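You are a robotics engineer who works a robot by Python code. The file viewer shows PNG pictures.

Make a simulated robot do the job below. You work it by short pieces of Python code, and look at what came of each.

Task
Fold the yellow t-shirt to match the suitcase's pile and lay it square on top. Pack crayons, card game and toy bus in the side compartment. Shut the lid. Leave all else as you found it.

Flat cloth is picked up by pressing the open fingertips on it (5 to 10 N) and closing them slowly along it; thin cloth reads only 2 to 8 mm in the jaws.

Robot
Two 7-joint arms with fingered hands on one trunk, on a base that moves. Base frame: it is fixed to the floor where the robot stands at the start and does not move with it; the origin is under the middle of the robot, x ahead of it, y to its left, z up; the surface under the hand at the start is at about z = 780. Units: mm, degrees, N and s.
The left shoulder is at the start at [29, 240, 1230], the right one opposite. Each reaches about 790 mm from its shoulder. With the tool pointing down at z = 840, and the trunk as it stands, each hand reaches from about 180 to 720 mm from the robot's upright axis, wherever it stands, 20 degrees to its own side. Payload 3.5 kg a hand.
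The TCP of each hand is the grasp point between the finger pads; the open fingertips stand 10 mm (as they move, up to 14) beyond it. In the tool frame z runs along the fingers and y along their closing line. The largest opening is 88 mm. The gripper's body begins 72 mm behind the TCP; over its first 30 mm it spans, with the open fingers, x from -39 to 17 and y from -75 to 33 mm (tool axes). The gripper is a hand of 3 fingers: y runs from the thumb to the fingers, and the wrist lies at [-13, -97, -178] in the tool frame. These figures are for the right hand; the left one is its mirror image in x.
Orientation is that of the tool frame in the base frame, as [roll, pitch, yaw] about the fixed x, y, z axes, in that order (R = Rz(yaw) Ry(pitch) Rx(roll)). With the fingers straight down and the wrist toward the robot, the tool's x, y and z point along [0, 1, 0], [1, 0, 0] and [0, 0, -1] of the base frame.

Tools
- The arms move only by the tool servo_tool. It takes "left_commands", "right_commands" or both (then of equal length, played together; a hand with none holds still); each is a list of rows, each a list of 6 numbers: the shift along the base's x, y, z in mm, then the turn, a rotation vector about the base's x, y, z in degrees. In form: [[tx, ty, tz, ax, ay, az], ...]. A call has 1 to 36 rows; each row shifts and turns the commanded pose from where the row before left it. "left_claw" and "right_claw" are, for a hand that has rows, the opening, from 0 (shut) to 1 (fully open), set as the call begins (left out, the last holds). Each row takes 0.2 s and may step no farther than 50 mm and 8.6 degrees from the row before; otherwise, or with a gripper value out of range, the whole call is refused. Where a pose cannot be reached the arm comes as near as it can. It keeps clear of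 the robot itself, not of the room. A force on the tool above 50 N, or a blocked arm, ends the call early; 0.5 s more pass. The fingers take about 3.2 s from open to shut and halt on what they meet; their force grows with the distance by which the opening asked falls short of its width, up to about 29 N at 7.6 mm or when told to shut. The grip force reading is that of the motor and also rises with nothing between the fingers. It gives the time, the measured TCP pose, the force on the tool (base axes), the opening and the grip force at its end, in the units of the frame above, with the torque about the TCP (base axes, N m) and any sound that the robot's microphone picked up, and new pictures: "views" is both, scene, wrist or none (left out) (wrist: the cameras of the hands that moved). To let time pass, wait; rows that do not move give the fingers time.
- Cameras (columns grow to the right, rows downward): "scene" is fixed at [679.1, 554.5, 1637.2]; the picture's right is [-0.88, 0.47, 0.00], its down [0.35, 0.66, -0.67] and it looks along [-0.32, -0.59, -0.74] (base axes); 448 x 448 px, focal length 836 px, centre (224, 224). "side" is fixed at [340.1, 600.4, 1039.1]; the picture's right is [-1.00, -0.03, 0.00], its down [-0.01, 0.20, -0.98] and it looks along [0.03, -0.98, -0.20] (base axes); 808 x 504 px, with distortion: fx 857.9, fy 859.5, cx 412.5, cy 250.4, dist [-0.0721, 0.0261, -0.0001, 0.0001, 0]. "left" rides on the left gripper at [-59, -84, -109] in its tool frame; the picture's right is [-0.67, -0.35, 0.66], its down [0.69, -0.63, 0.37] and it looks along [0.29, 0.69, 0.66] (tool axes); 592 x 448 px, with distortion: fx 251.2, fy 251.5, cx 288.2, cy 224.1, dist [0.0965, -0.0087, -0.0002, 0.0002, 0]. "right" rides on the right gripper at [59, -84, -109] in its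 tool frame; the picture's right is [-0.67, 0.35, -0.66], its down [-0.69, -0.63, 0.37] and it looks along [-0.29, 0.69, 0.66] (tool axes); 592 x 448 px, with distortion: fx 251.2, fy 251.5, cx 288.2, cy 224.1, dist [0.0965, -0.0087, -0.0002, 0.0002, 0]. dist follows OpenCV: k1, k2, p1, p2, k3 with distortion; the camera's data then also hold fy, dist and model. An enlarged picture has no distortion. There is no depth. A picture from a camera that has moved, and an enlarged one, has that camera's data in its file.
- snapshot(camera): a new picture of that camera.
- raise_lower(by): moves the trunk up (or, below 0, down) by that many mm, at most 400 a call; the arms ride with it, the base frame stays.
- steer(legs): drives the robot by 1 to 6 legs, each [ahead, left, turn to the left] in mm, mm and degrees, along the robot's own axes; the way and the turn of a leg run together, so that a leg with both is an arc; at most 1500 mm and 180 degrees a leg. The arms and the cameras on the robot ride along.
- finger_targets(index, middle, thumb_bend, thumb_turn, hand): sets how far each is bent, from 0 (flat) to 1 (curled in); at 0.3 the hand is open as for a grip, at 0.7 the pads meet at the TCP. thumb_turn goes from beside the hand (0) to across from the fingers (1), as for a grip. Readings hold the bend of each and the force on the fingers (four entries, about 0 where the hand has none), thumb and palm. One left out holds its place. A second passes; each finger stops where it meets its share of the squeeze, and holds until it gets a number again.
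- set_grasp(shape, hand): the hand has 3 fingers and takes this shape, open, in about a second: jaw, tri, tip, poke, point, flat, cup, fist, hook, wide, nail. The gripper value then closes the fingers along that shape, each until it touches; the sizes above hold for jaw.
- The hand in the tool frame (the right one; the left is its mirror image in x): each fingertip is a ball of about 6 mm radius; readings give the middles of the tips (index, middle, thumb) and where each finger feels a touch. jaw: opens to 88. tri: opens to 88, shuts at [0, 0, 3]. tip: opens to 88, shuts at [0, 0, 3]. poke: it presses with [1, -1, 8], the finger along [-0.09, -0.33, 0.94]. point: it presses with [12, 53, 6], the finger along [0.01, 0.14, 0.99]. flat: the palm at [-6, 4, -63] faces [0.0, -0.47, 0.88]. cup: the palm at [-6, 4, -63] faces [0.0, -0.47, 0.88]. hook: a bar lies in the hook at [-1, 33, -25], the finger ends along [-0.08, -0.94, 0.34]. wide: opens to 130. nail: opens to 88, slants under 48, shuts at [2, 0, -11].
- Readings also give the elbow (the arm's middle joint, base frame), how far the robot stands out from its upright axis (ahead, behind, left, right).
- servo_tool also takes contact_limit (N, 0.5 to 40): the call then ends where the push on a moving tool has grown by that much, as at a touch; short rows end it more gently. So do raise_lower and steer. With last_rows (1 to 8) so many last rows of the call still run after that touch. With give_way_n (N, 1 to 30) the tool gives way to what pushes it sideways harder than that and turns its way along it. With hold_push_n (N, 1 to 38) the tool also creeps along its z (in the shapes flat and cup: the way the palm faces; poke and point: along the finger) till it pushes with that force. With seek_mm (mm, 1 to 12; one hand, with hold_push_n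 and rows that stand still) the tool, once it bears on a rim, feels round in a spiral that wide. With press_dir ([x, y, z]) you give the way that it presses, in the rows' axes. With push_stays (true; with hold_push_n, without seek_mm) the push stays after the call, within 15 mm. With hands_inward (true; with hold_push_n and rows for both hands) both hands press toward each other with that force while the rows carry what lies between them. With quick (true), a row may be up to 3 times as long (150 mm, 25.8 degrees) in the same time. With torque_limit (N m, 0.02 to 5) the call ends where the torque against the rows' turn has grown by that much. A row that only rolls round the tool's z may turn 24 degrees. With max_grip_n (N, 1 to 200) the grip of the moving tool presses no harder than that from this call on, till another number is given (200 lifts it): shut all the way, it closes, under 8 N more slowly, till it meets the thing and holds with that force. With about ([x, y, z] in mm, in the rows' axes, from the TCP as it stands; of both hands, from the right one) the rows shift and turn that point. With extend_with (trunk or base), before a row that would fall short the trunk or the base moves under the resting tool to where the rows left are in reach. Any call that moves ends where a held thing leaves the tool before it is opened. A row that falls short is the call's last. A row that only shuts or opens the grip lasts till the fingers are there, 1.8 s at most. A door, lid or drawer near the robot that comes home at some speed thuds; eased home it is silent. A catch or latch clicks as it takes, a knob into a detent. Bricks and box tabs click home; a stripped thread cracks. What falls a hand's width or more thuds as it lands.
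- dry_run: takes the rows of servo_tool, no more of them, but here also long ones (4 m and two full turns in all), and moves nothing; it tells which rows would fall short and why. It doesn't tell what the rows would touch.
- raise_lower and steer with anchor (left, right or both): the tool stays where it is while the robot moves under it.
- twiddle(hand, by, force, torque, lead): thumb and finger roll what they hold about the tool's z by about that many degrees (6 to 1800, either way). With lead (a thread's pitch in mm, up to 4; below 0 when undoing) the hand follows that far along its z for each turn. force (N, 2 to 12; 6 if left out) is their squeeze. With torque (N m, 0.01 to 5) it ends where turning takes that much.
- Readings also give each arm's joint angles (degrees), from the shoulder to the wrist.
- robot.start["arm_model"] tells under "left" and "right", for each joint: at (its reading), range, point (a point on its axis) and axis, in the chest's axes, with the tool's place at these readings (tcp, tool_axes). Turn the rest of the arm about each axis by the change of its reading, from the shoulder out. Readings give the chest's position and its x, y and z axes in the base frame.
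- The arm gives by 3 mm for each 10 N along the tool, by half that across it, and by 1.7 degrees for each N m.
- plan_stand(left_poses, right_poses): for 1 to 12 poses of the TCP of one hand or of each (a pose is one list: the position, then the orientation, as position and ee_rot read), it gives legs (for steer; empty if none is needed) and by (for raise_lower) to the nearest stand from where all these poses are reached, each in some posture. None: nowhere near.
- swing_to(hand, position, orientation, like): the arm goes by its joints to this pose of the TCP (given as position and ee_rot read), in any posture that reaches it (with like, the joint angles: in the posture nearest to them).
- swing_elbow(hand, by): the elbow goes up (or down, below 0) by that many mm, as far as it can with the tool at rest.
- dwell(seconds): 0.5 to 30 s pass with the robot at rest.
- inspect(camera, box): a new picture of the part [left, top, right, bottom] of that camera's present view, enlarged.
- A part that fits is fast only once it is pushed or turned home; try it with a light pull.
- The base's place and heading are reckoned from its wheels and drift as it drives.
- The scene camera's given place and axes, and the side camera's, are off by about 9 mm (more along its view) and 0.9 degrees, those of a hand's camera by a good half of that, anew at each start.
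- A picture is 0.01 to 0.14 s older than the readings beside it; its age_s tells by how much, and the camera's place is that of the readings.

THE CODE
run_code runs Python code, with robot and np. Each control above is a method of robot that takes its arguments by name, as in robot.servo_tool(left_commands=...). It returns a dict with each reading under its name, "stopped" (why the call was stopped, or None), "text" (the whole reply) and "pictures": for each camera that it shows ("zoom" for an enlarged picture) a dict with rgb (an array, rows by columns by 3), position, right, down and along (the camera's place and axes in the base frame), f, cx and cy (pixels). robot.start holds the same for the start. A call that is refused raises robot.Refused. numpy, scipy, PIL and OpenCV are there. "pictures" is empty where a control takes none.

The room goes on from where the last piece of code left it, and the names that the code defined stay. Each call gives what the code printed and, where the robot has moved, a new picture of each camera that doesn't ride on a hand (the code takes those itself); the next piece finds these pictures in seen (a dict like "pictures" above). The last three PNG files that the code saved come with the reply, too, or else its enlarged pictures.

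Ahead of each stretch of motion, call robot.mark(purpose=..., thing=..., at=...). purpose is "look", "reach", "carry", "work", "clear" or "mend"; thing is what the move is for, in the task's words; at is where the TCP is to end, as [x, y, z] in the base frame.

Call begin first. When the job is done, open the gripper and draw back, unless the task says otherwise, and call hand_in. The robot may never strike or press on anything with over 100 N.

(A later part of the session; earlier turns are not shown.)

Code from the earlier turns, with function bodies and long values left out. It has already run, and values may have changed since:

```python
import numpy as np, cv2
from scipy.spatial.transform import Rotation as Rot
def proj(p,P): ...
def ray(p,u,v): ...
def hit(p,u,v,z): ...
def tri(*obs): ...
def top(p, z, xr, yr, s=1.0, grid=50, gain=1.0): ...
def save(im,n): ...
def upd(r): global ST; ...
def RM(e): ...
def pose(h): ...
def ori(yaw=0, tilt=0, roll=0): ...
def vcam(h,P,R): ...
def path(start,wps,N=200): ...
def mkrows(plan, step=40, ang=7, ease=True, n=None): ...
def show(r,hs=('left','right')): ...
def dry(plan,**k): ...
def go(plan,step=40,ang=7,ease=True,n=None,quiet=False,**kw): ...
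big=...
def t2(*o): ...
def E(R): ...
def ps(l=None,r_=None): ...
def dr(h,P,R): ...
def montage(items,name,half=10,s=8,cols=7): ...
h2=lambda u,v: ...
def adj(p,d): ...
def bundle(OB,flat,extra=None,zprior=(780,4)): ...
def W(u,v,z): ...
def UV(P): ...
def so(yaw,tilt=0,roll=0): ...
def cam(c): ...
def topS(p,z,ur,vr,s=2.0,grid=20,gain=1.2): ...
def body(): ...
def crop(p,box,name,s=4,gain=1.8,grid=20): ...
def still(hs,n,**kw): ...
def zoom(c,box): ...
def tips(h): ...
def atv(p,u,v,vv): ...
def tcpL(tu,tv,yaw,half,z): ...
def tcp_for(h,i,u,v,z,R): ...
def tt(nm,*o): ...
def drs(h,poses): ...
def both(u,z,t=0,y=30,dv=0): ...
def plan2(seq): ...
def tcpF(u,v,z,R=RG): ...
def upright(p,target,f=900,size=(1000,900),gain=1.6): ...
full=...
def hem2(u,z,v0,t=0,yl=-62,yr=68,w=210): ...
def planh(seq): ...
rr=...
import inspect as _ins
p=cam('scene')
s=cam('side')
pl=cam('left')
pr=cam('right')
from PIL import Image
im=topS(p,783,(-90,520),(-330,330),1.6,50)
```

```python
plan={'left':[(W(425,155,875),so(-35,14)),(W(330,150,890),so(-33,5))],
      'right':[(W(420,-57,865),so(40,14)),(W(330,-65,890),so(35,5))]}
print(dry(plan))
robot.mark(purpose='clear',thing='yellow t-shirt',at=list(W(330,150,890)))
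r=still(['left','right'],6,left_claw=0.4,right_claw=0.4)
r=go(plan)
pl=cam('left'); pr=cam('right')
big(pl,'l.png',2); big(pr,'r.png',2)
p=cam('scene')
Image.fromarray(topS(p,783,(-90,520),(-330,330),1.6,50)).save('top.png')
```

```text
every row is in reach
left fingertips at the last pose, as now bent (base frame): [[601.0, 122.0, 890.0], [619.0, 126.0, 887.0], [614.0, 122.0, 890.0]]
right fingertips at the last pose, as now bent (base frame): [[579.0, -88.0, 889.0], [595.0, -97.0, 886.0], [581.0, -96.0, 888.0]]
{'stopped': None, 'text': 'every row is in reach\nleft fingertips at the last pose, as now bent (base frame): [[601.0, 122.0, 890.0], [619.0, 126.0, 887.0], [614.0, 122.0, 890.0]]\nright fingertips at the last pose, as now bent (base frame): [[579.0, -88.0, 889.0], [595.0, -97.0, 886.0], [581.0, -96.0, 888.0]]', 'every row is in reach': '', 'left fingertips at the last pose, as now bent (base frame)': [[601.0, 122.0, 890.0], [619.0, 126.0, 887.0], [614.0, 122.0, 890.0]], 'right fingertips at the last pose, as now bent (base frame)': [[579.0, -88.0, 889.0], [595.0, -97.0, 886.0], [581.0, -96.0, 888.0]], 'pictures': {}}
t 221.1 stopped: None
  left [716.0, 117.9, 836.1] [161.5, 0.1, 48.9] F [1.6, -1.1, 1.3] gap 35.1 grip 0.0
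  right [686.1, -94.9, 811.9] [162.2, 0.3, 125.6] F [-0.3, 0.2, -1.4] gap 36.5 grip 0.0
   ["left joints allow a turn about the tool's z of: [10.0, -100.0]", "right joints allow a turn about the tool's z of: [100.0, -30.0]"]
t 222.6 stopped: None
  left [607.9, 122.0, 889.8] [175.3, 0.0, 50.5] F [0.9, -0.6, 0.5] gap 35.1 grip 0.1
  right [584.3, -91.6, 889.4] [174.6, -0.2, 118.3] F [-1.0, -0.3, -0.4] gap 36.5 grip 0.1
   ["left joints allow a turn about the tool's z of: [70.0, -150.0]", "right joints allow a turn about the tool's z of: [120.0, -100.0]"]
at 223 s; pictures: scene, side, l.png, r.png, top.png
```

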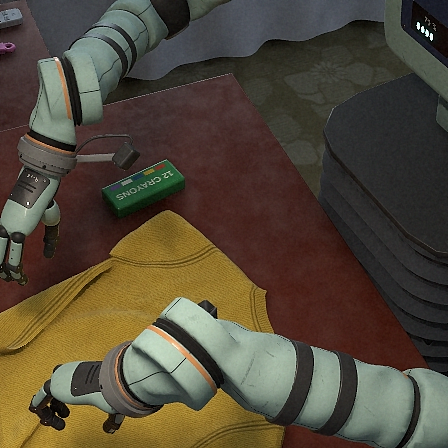

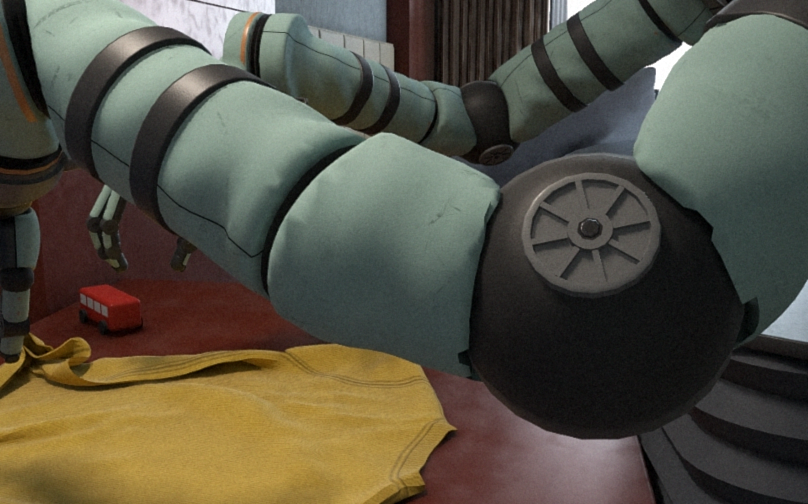

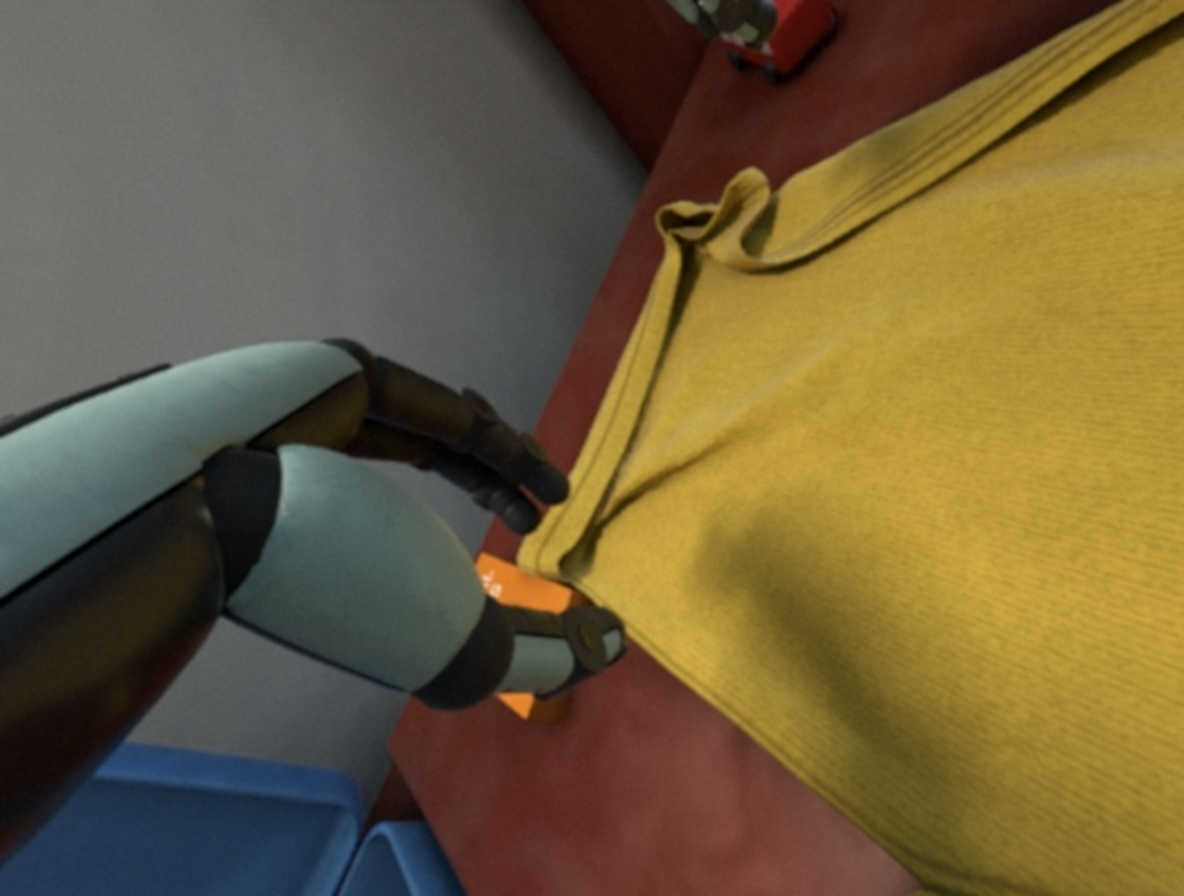

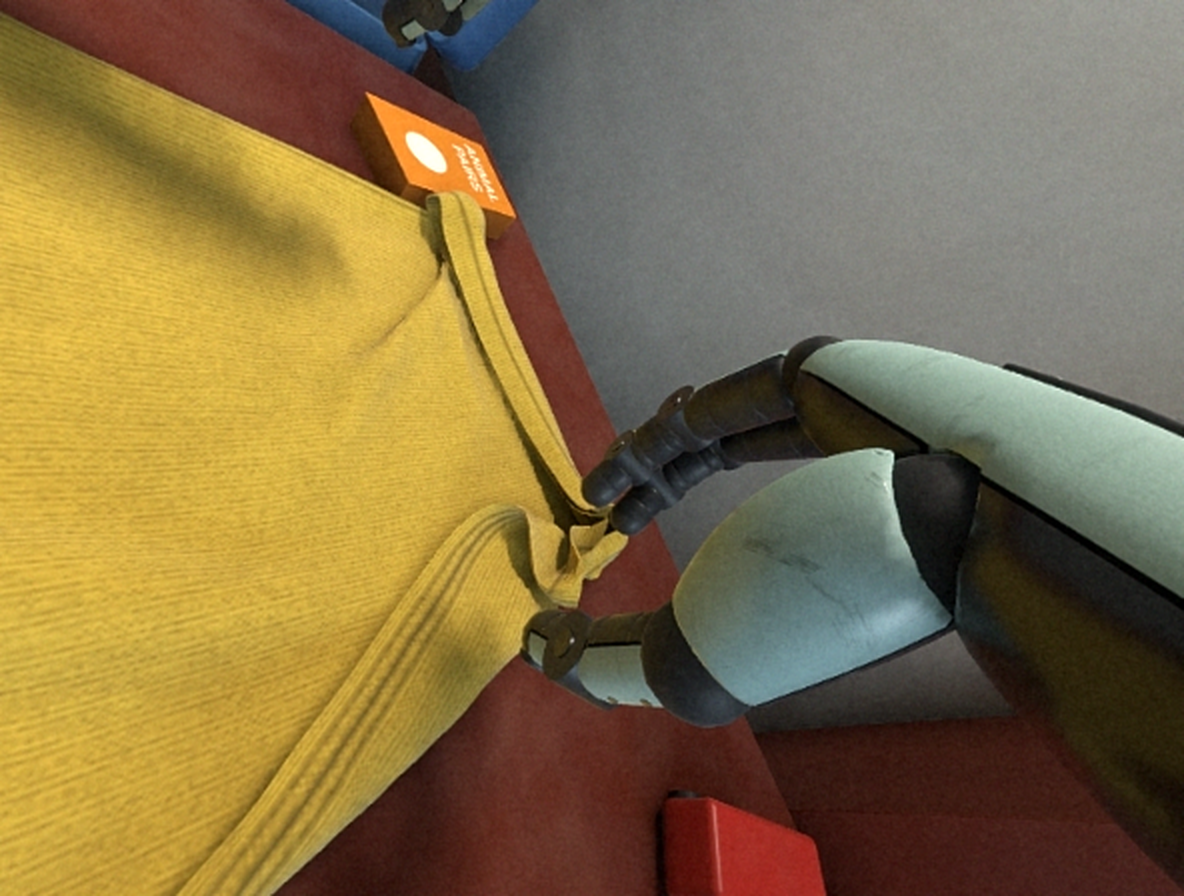

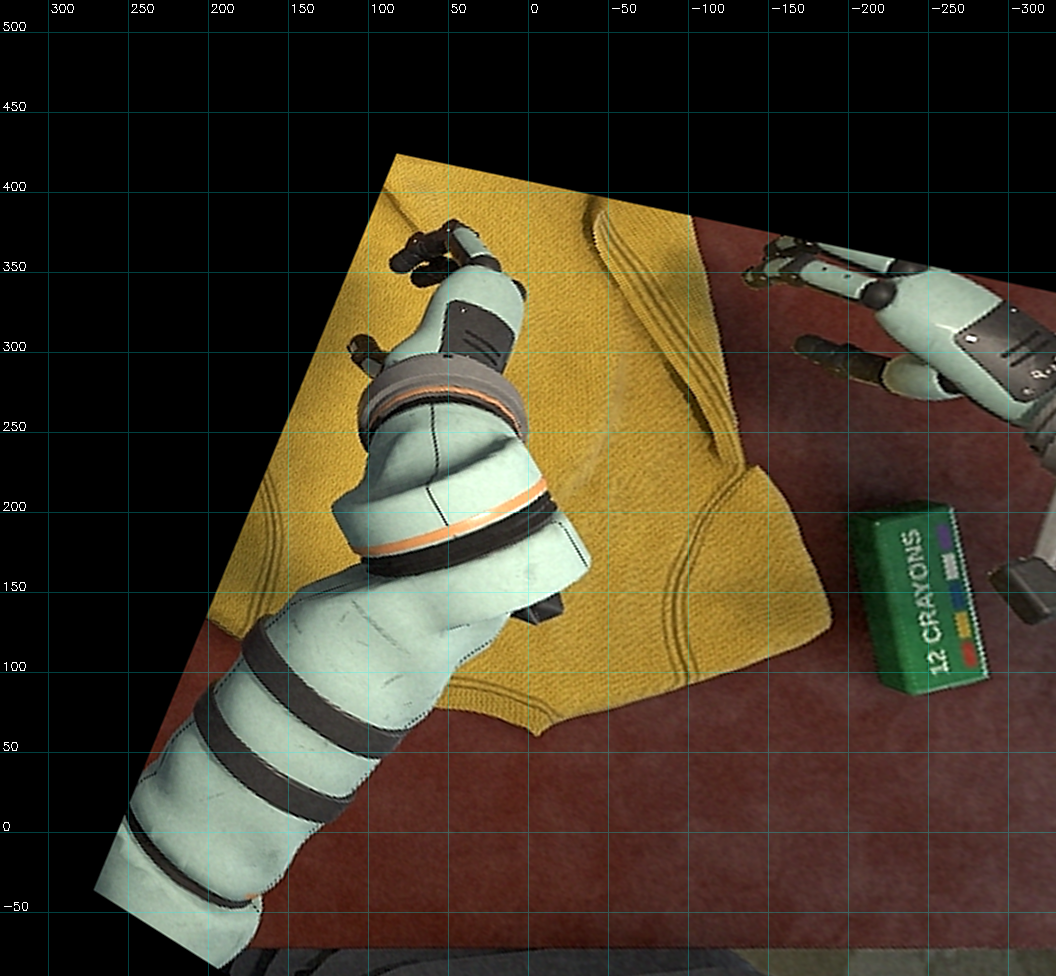

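```python
a=topS(pl,785,(200,560),(-250,280),2.0,50)
b=topS(pr,785,(200,560),(-250,280),2.0,50)
Image.fromarray(np.vstack([a,b])).save('top.png')
z1=zoom('left',[300,60,440,170]); big(z1,'z1.png',1.5)
z2=zoom('right',[200,200,350,320]); big(z2,'z2.png',1.5)
```

```text
at 223 s; pictures: top.png, z1.png, z2.png
```

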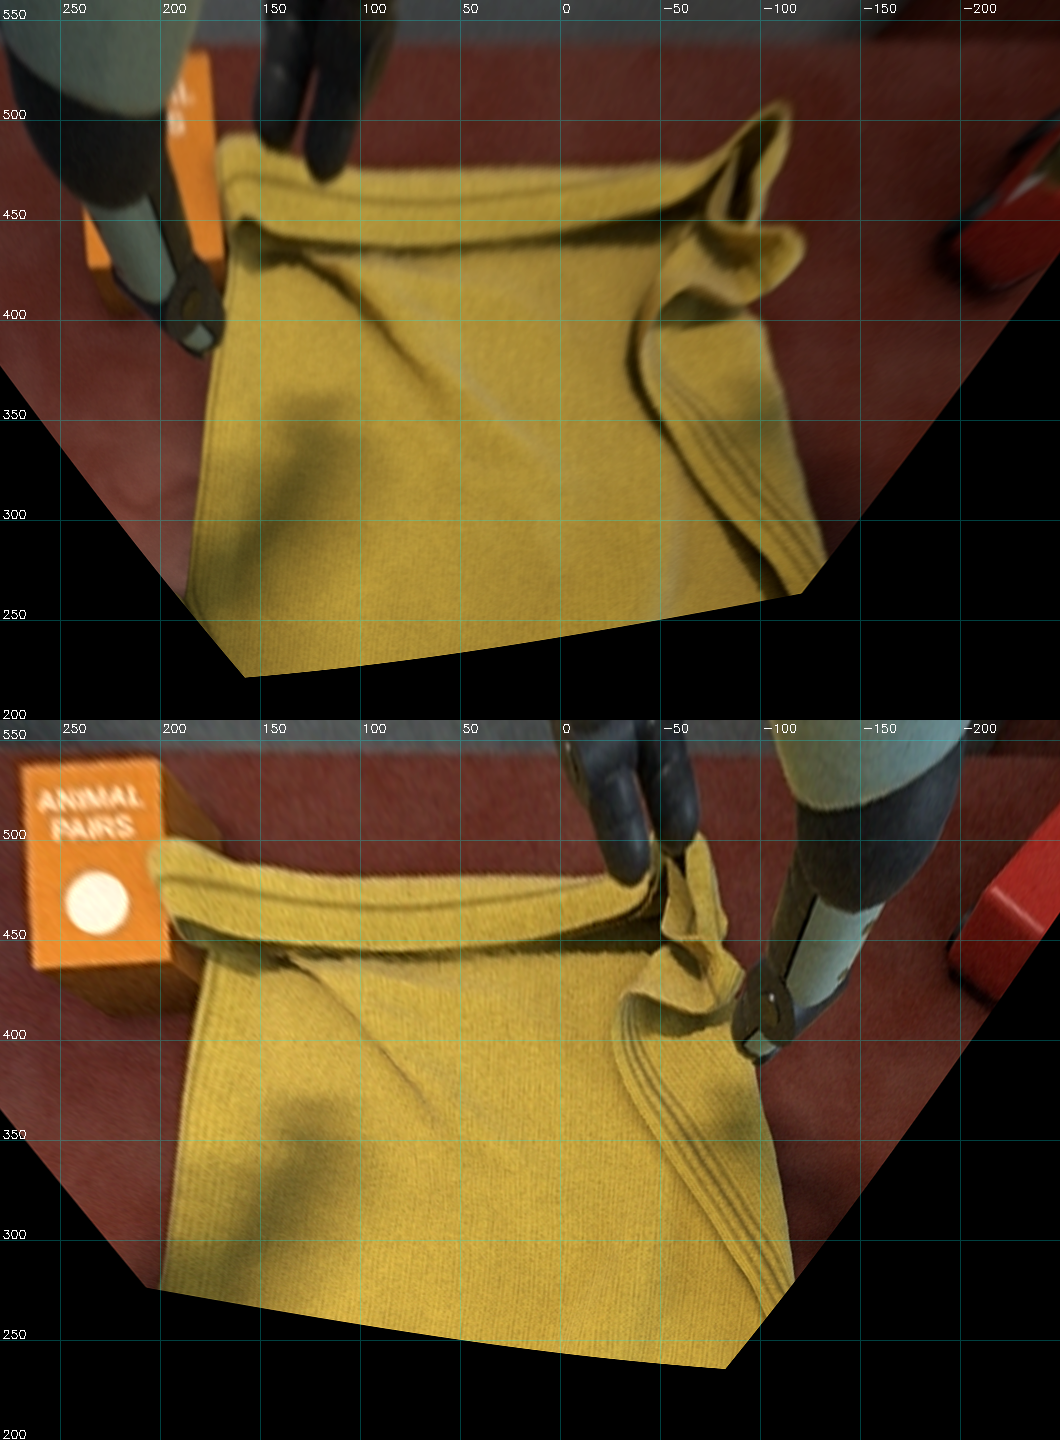

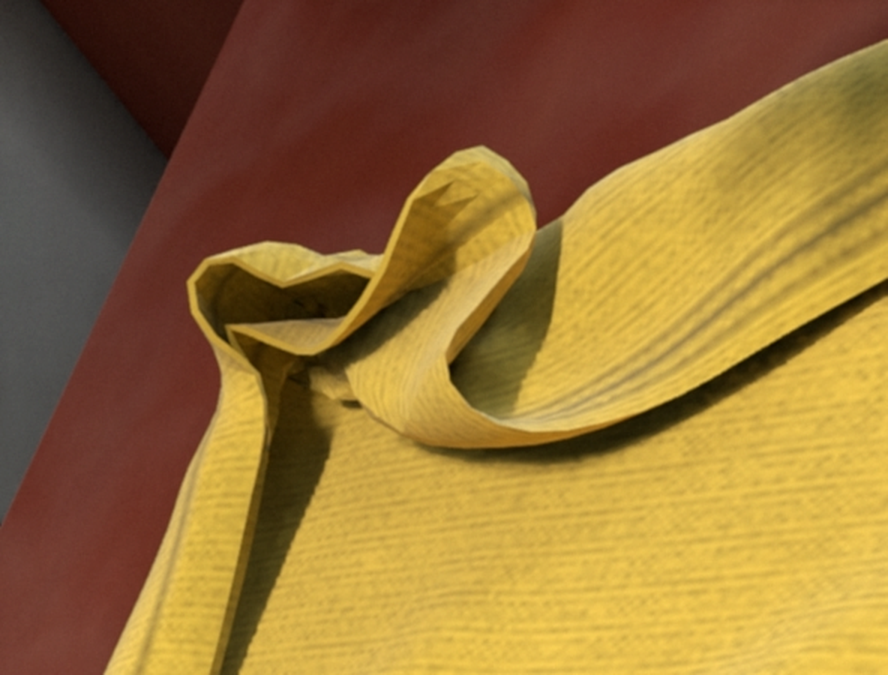

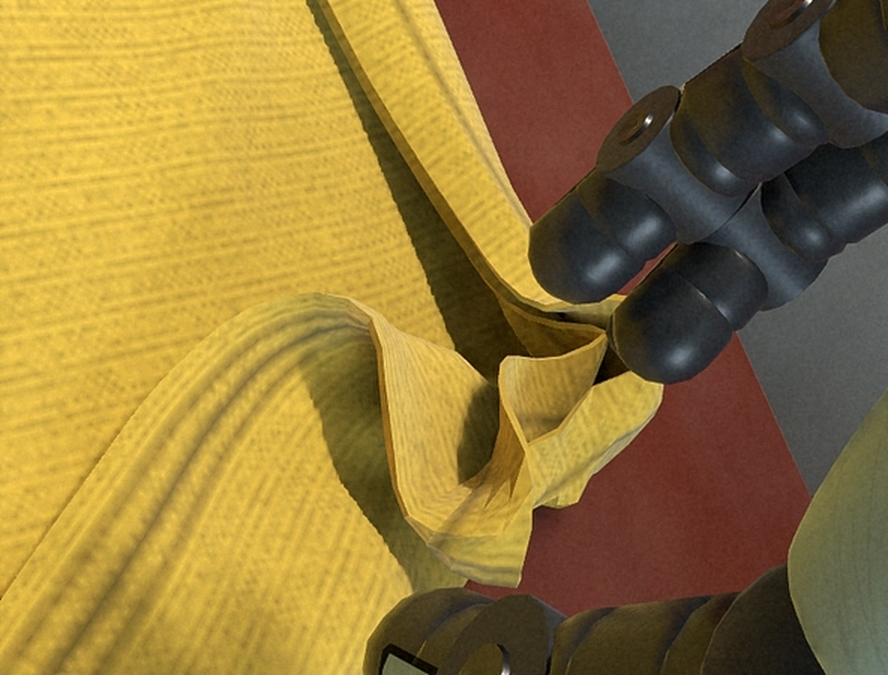

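```python
def loc(o,a,s,t):
    a=np.radians(a); return (o[0]+s*np.cos(a)-t*np.sin(a), o[1]+s*np.sin(a)+t*np.cos(a))
L0=loc((68,46.5),-6.5,88,95); R0=loc((68,46.5),-6.5,88,-95)
L1=loc((-24,15),-1.5,88,95); R1=loc((-24,15),-1.5,88,-95)
print(L0,R0,L1,R1)
plan={'left':[(W(L0[0]+25,L0[1]+4,835),so(-40,0)),(W(*L0,795),so(-42,0))],
      'right':[(W(R0[0]+25,R0[1],835),so(42,0)),(W(*R0,795),so(43,0))]}
full={'left':plan['left']+[(W(*L1,792),so(-37,0))],'right':plan['right']+[(W(*R1,792),so(48,0))]}
d=dry(full)
```

```text
(np.float64(166.18862860749084), np.float64(130.92744347770002)) (np.float64(144.68001799158856), np.float64(-57.851209100851605)) (np.float64(66.45665468709699), np.float64(107.6638744215851)) (np.float64(61.48303450860108), np.float64(-82.27101732377078))
Traceback (most recent call last):
  File "code93", line 6, in <module>
    plan={'left':[(W(L0[0]+25,L0[1]+4,835),so(-40,0)),(W(*L0,795),so(-42,0))],
                                           ~~^^^^^^^
  File "code14", line 6, in so
    def so(yaw,tilt=0,roll=0): return ori(yaw+TH,tilt,roll)
                                      ~~~^^^^^^^^^^^^^^^^^^
  File "code4", line 13, in ori
    return Rot.from_euler('z',yaw,degrees=True)*Rot.from_euler('x',roll,degrees=True)*Rot.from_euler('y',-tilt,degrees=True)*R0
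           ~~~~~~~~~~~~~~~~~~~~~~~~~~~~~~~~~~~~~~~~~~~~~~~~~~~~~~~~~~~~~~~~~~~~~~~~~~~~~~~~~~~~~~~~~~~~~~~~~~~~~~~~~~~~~~~~~^~~
TypeError: Argument 'other' has incorrect type (expected scipy.spatial.transform._rotation.Rotation, got tuple)
at 223 s; pictures: none, as the robot has not moved
```

```python
R0=Rot.from_matrix(np.array([[0,1,0],[1,0,0],[0,0,-1]],float).T)
print((so(-33,5).inv()*pose('left')[1]).magnitude()*57.3)
la=loc((68,46.5),-6.5,88,95); ra=loc((68,46.5),-6.5,88,-95)
lb=loc((-24,15),-1.5,88,95); rb=loc((-24,15),-1.5,88,-95)
plan={'left':[(W(la[0]+25,la[1]+4,835),so(-40,0)),(W(*la,795),so(-42,0))],
      'right':[(W(ra[0]+25,ra[1],835),so(42,0)),(W(*ra,795),so(43,0))]}
full={'left':plan['left']+[(W(*lb,792),so(-37,0))],'right':plan['right']+[(W(*rb,792),so(48,0))]}
d=dry(full)
```

```text
0.3041605203624323
every row is in reach
left fingertips at the last pose, as now bent (base frame): [[355.0, 89.0, 788.0], [365.0, 99.0, 789.0], [324.0, 126.0, 789.0]]
right fingertips at the last pose, as now bent (base frame): [[329.0, -58.0, 789.0], [339.0, -69.0, 789.0], [297.0, -94.0, 790.0]]
at 223 s; pictures: scene, side
```

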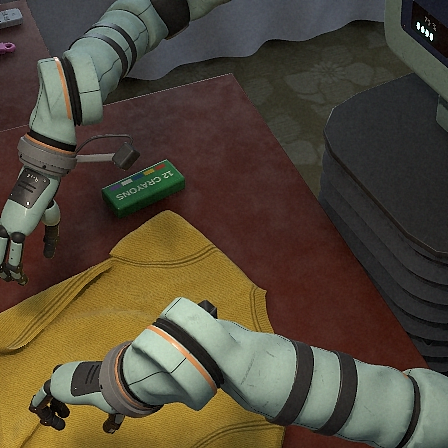

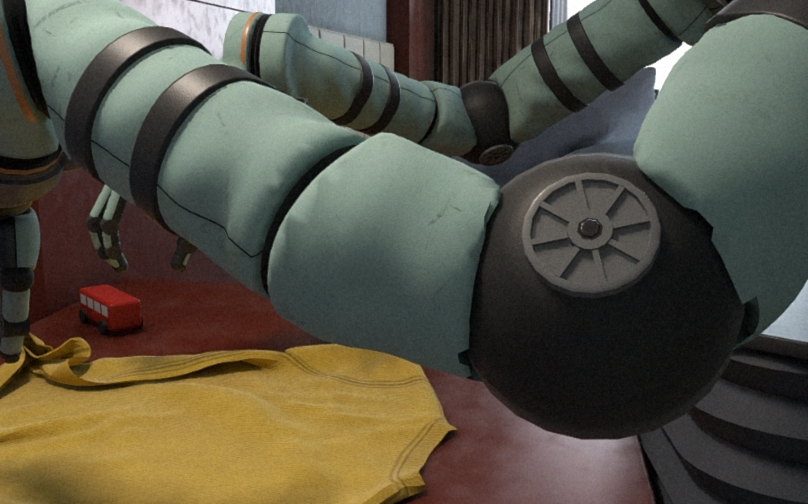

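```python
robot.mark(purpose='mend',thing='yellow t-shirt',at=list(W(*lb,791)))
r=go(plan)
r=still(['left','right'],5,hold_push_n=5)
zl=pose('left')[0][2]; zr=pose('right')[0][2]
r=go({'left':[(W(*lb,zl),so(-37,0))],'right':[(W(*rb,zr),so(48,0))]},step=14,hold_push_n=5)
p=cam('scene')
Image.fromarray(topS(p,783,(-90,520),(-330,330),1.6,50)).save('top.png')
pl=cam('left'); pr=cam('right')
big(pl,'l.png',2); big(pr,'r.png',2)
```

```text
t 225.1 stopped: None
  left [443.2, 121.4, 796.0] [179.9, -0.2, 41.2] F [1.3, -1.4, 1.2] gap 35.1 grip 0.1
  right [399.0, -62.5, 795.8] [-179.8, 0.2, 126.5] F [-0.2, 0.0, 0.3] gap 36.5 grip 0.1
   ["left joints allow a turn about the tool's z of: [250.0, -80.0]", "right joints allow a turn about the tool's z of: [70.0, -280.0]"]
t 226.5 stopped: None
  left [442.7, 121.0, 791.8] [179.9, -0.2, 41.3] F [1.9, 0.2, 2.8] gap 35.1 grip 0.0
  right [399.1, -62.6, 791.1] [180.0, 0.2, 126.5] F [-0.1, 1.2, 6.0] gap 36.2 grip 0.0
   ["left joints allow a turn about the tool's z of: [250.0, -80.0]", "right joints allow a turn about the tool's z of: [70.0, -280.0]"]
t 228.9 stopped: None
  left [342.0, 110.0, 791.4] [179.9, 0.1, 46.7] F [3.7, 0.0, 6.4] gap 33.5 grip 0.0
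  right [314.6, -78.5, 791.1] [-180.0, 0.0, 131.8] F [1.7, 0.8, 5.2] gap 36.7 grip 0.0
   ["left joints allow a turn about the tool's z of: [280.0, -70.0]", "right joints allow a turn about the tool's z of: [80.0, -290.0]"]
at 229 s; pictures: scene, side, top.png, l.png, r.png
```

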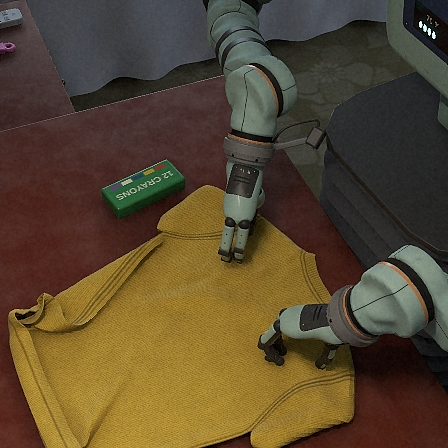

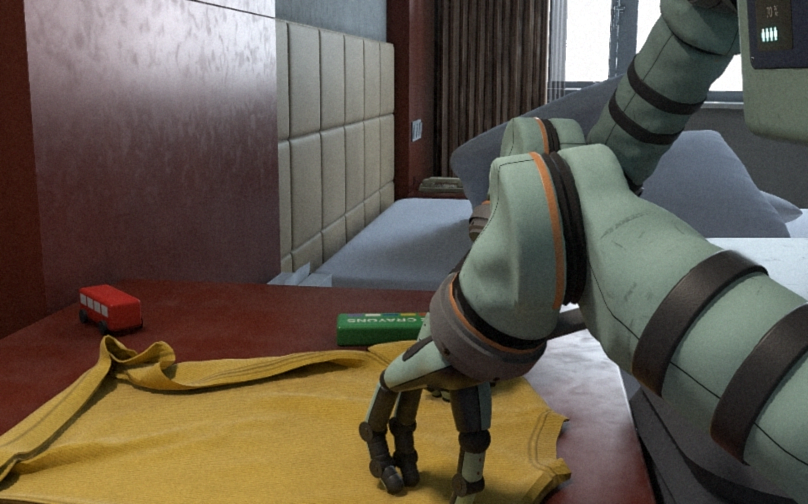

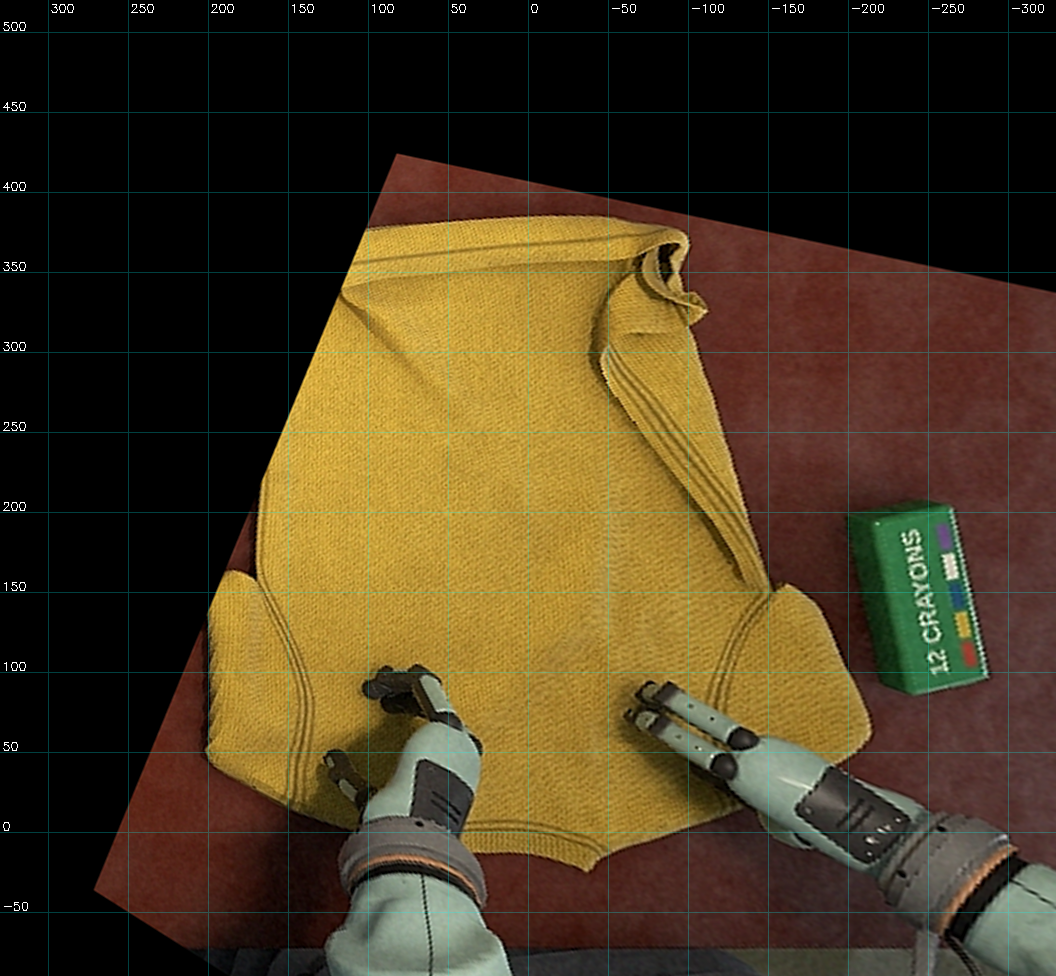

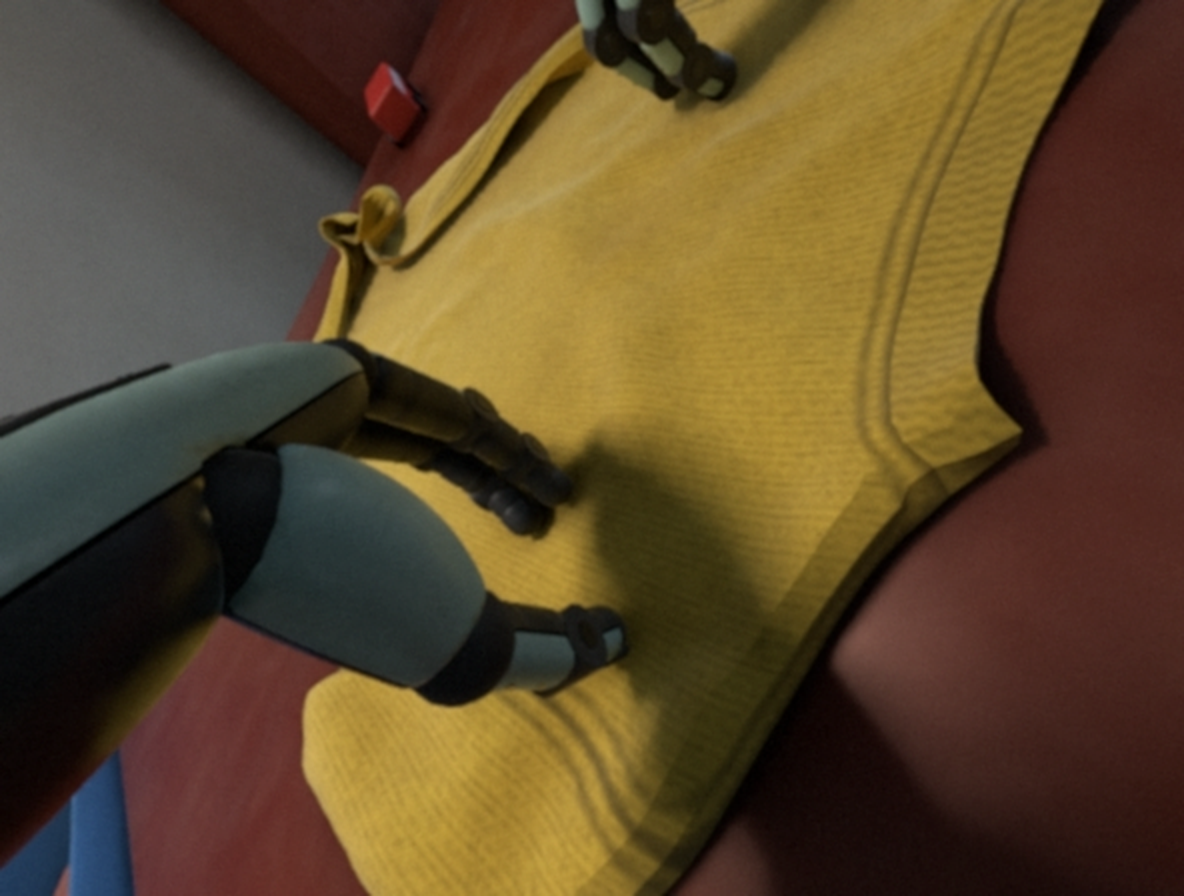

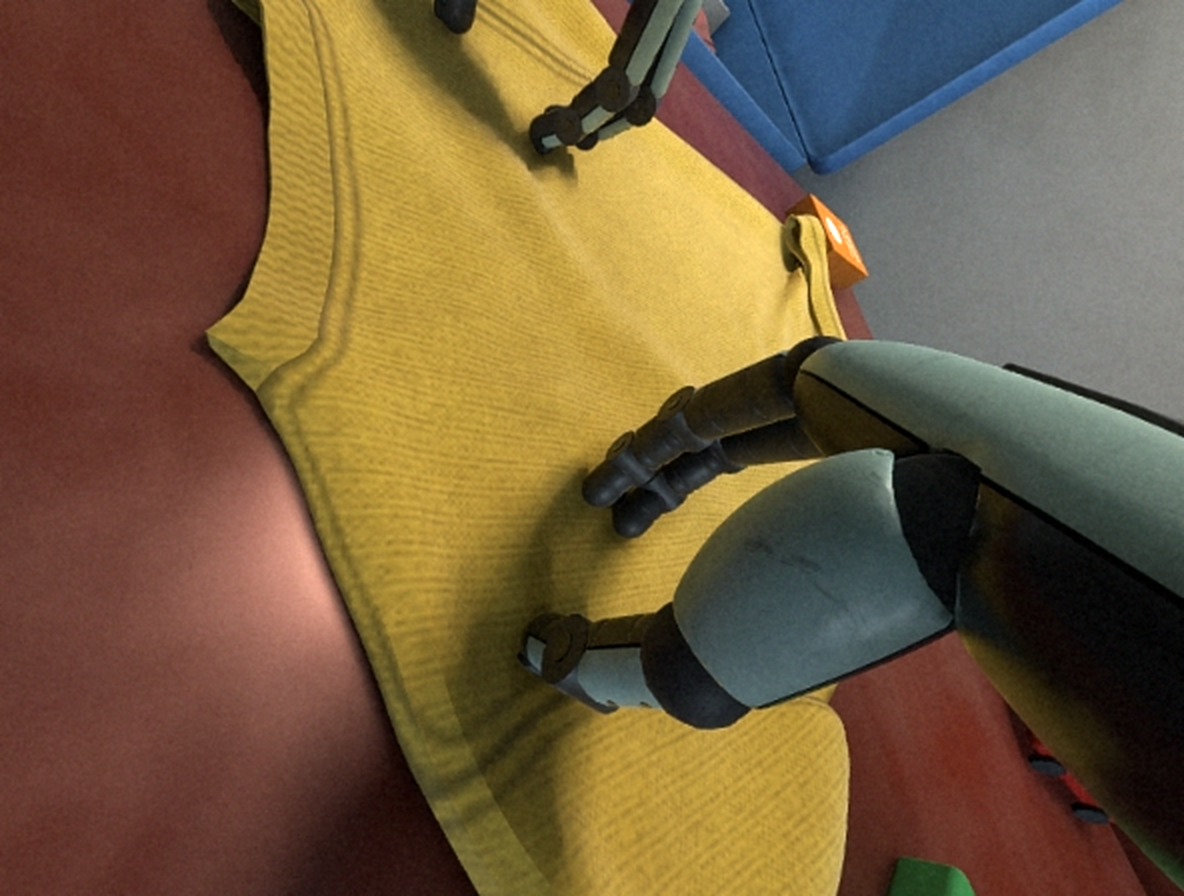

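```python
z1=zoom('scene',[0,275,80,355]); big(z1,'z1.png',2)
z2=zoom('side',[70,315,210,415]); big(z2,'z2.png',1.3)
z3=zoom('left',[145,80,235,150]); big(z3,'z3.png',1.6)
print(z1['rgb'].shape,z2['rgb'].shape,z3['rgb'].shape)
```

```text
(448, 448, 3) (507, 808, 3) (450, 592, 3)
at 229 s; pictures: z1.png, z2.png, z3.png
```

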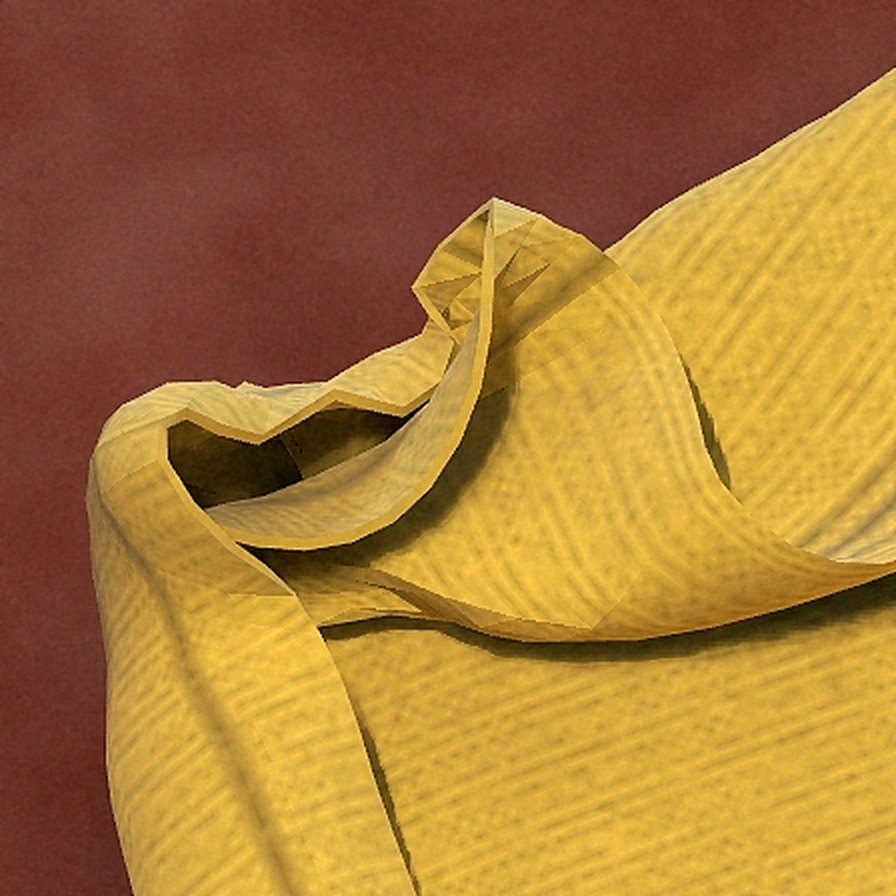

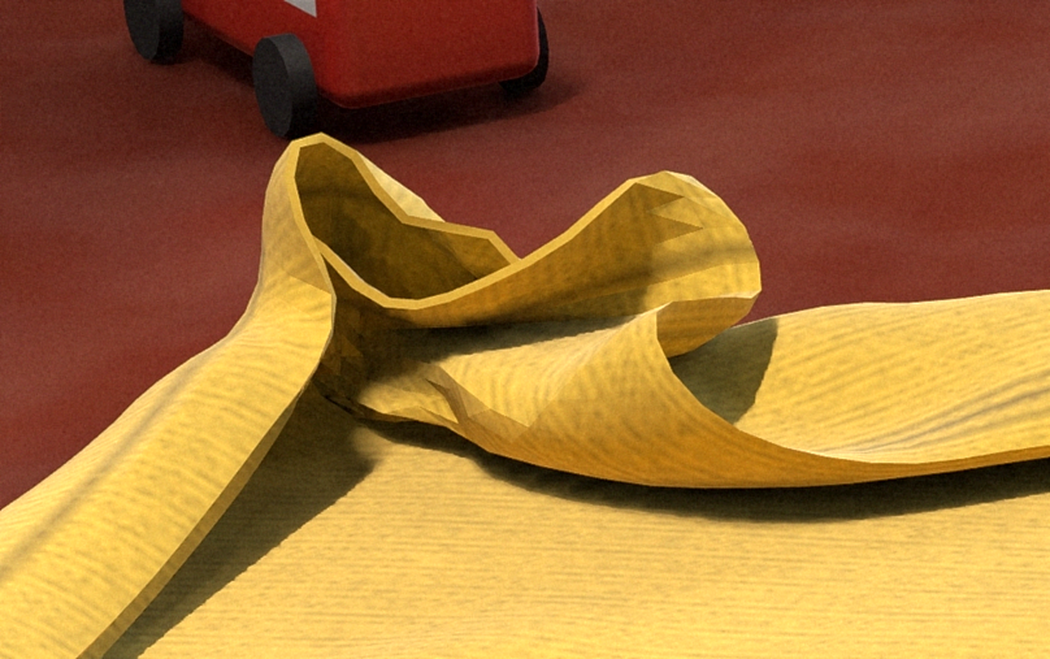

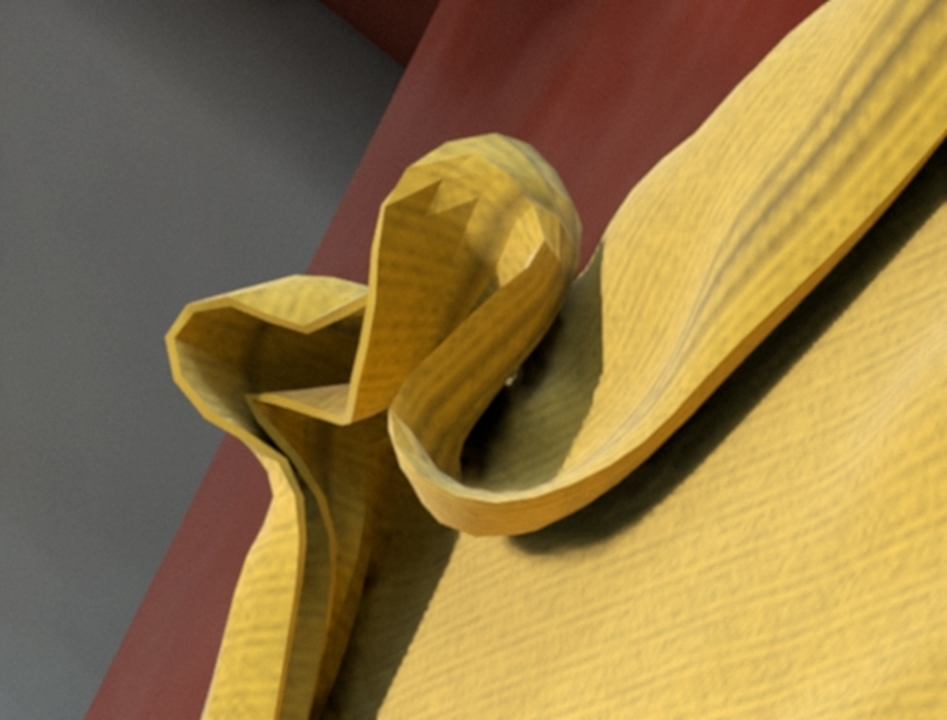

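```python
tt('tip',(z1,2,493,200),(z2,1.3,640,178))
tt('tip3',(z1,2,493,200),(z2,1.3,640,178),(z3,1.6,400,185))
tt('seam mid',(z1,2,612,255),(z2,1.3,758,270))
tt('seam2',(z1,2,690,385),(z2,1.3,660,315))
tt('rolltop',(z1,2,168,428),(z2,1.3,296,145))
tt('inner hem',(z1,2,300,548),(z2,1.3,395,302))
tt('roll edge',(z1,2,296,597),(z2,1.3,333,295))
tt('flap edge',(z1,2,590,640),(z2,1.3,610,483))
z4=zoom('right',[375,90,450,180]); big(z4,'z4.png',2)
s=cam('side'); z5=zoom('side',[0,380,200,504]); big(z5,'z5.png',1.3)
```

```text
tip [329.7 -78. ] 819.8 [3.4, 3.4]
tip3 [329.6 -75.9] 820.3 [4.2, 2.8, 1.5]
seam mid [316.9 -79.2] 805.5 [0.8, 0.8]
seam2 [315.8 -52.8] 809.8 [3.6, 3.6]
rolltop [368.3 -55.5] 828.5 [1.8, 1.8]
inner hem [357.2 -53.5] 806.8 [0.6, 0.6]
roll edge [359.5 -43.2] 811.4 [0.1, 0.1]
flap edge [328.7 -48.8] 783.7 [2.9, 2.9]
at 229 s; pictures: z4.png, z5.png
```

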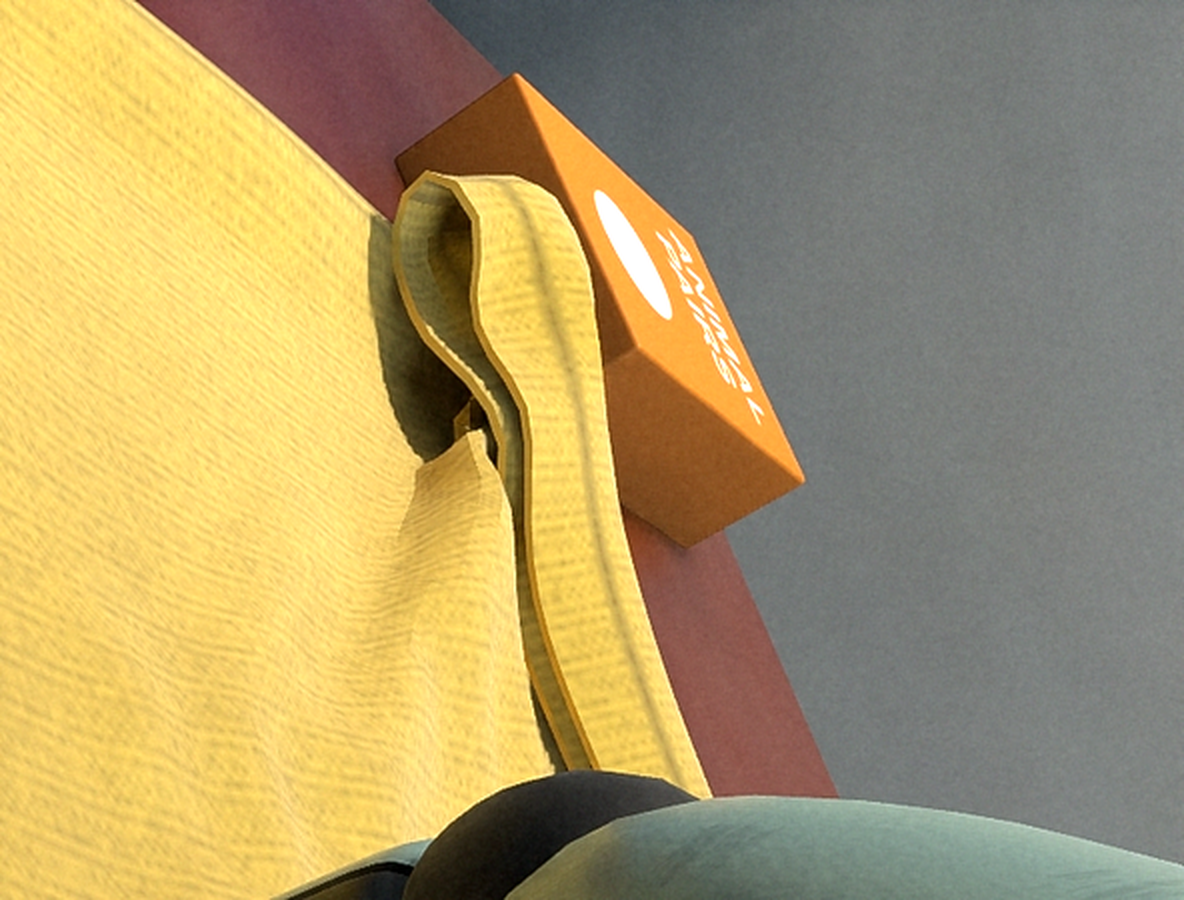

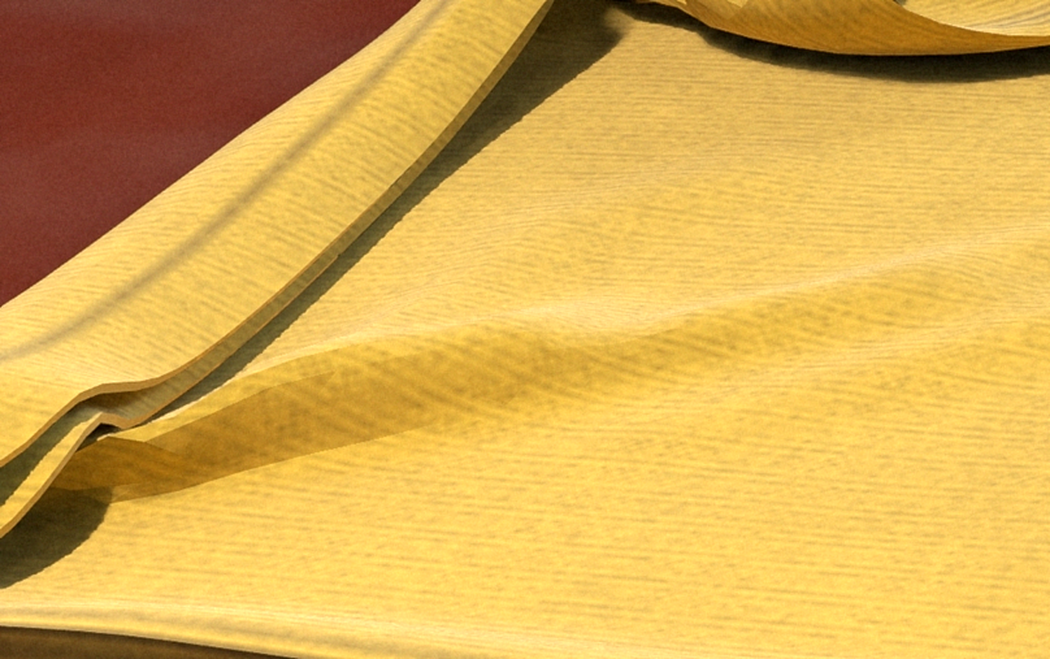

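```python
plan={'right':[(W(85,-82,835),so(48,0)),(W(290,-82,862),so(52,0)),(W(323,-78,845),so(52,0)),(W(323,-78,811),so(52,0))]}
full={'right':plan['right']+[(W(350,-95,845),so(48,4)),(W(400,-135,840),so(42,10)),(W(420,-152,812),so(40,12))]}
d=dry(full)
robot.mark(purpose='mend',thing='yellow t-shirt',at=list(W(323,-78,811)))
r=go(plan)
z1=zoom('scene',[0,265,100,365]); big(z1,'z1.png',2)
z2=zoom('side',[60,295,230,415]); big(z2,'z2.png',1.3)
pr=cam('right'); big(pr,'r.png',2)
```

```text
every row is in reach
right fingertips at the last pose, as now bent (base frame): [[682.0, -171.0, 811.0], [690.0, -184.0, 811.0], [644.0, -202.0, 802.0]]
t 231.6 stopped: None
  right [575.5, -104.2, 808.5] [180.0, 0.0, 135.4] F [0.7, -0.9, 0.3] gap 36.2 grip 0.0
   ["right joints allow a turn about the tool's z of: [140.0, -70.0]"]
at 232 s; pictures: scene, side, z1.png, z2.png, r.png
```

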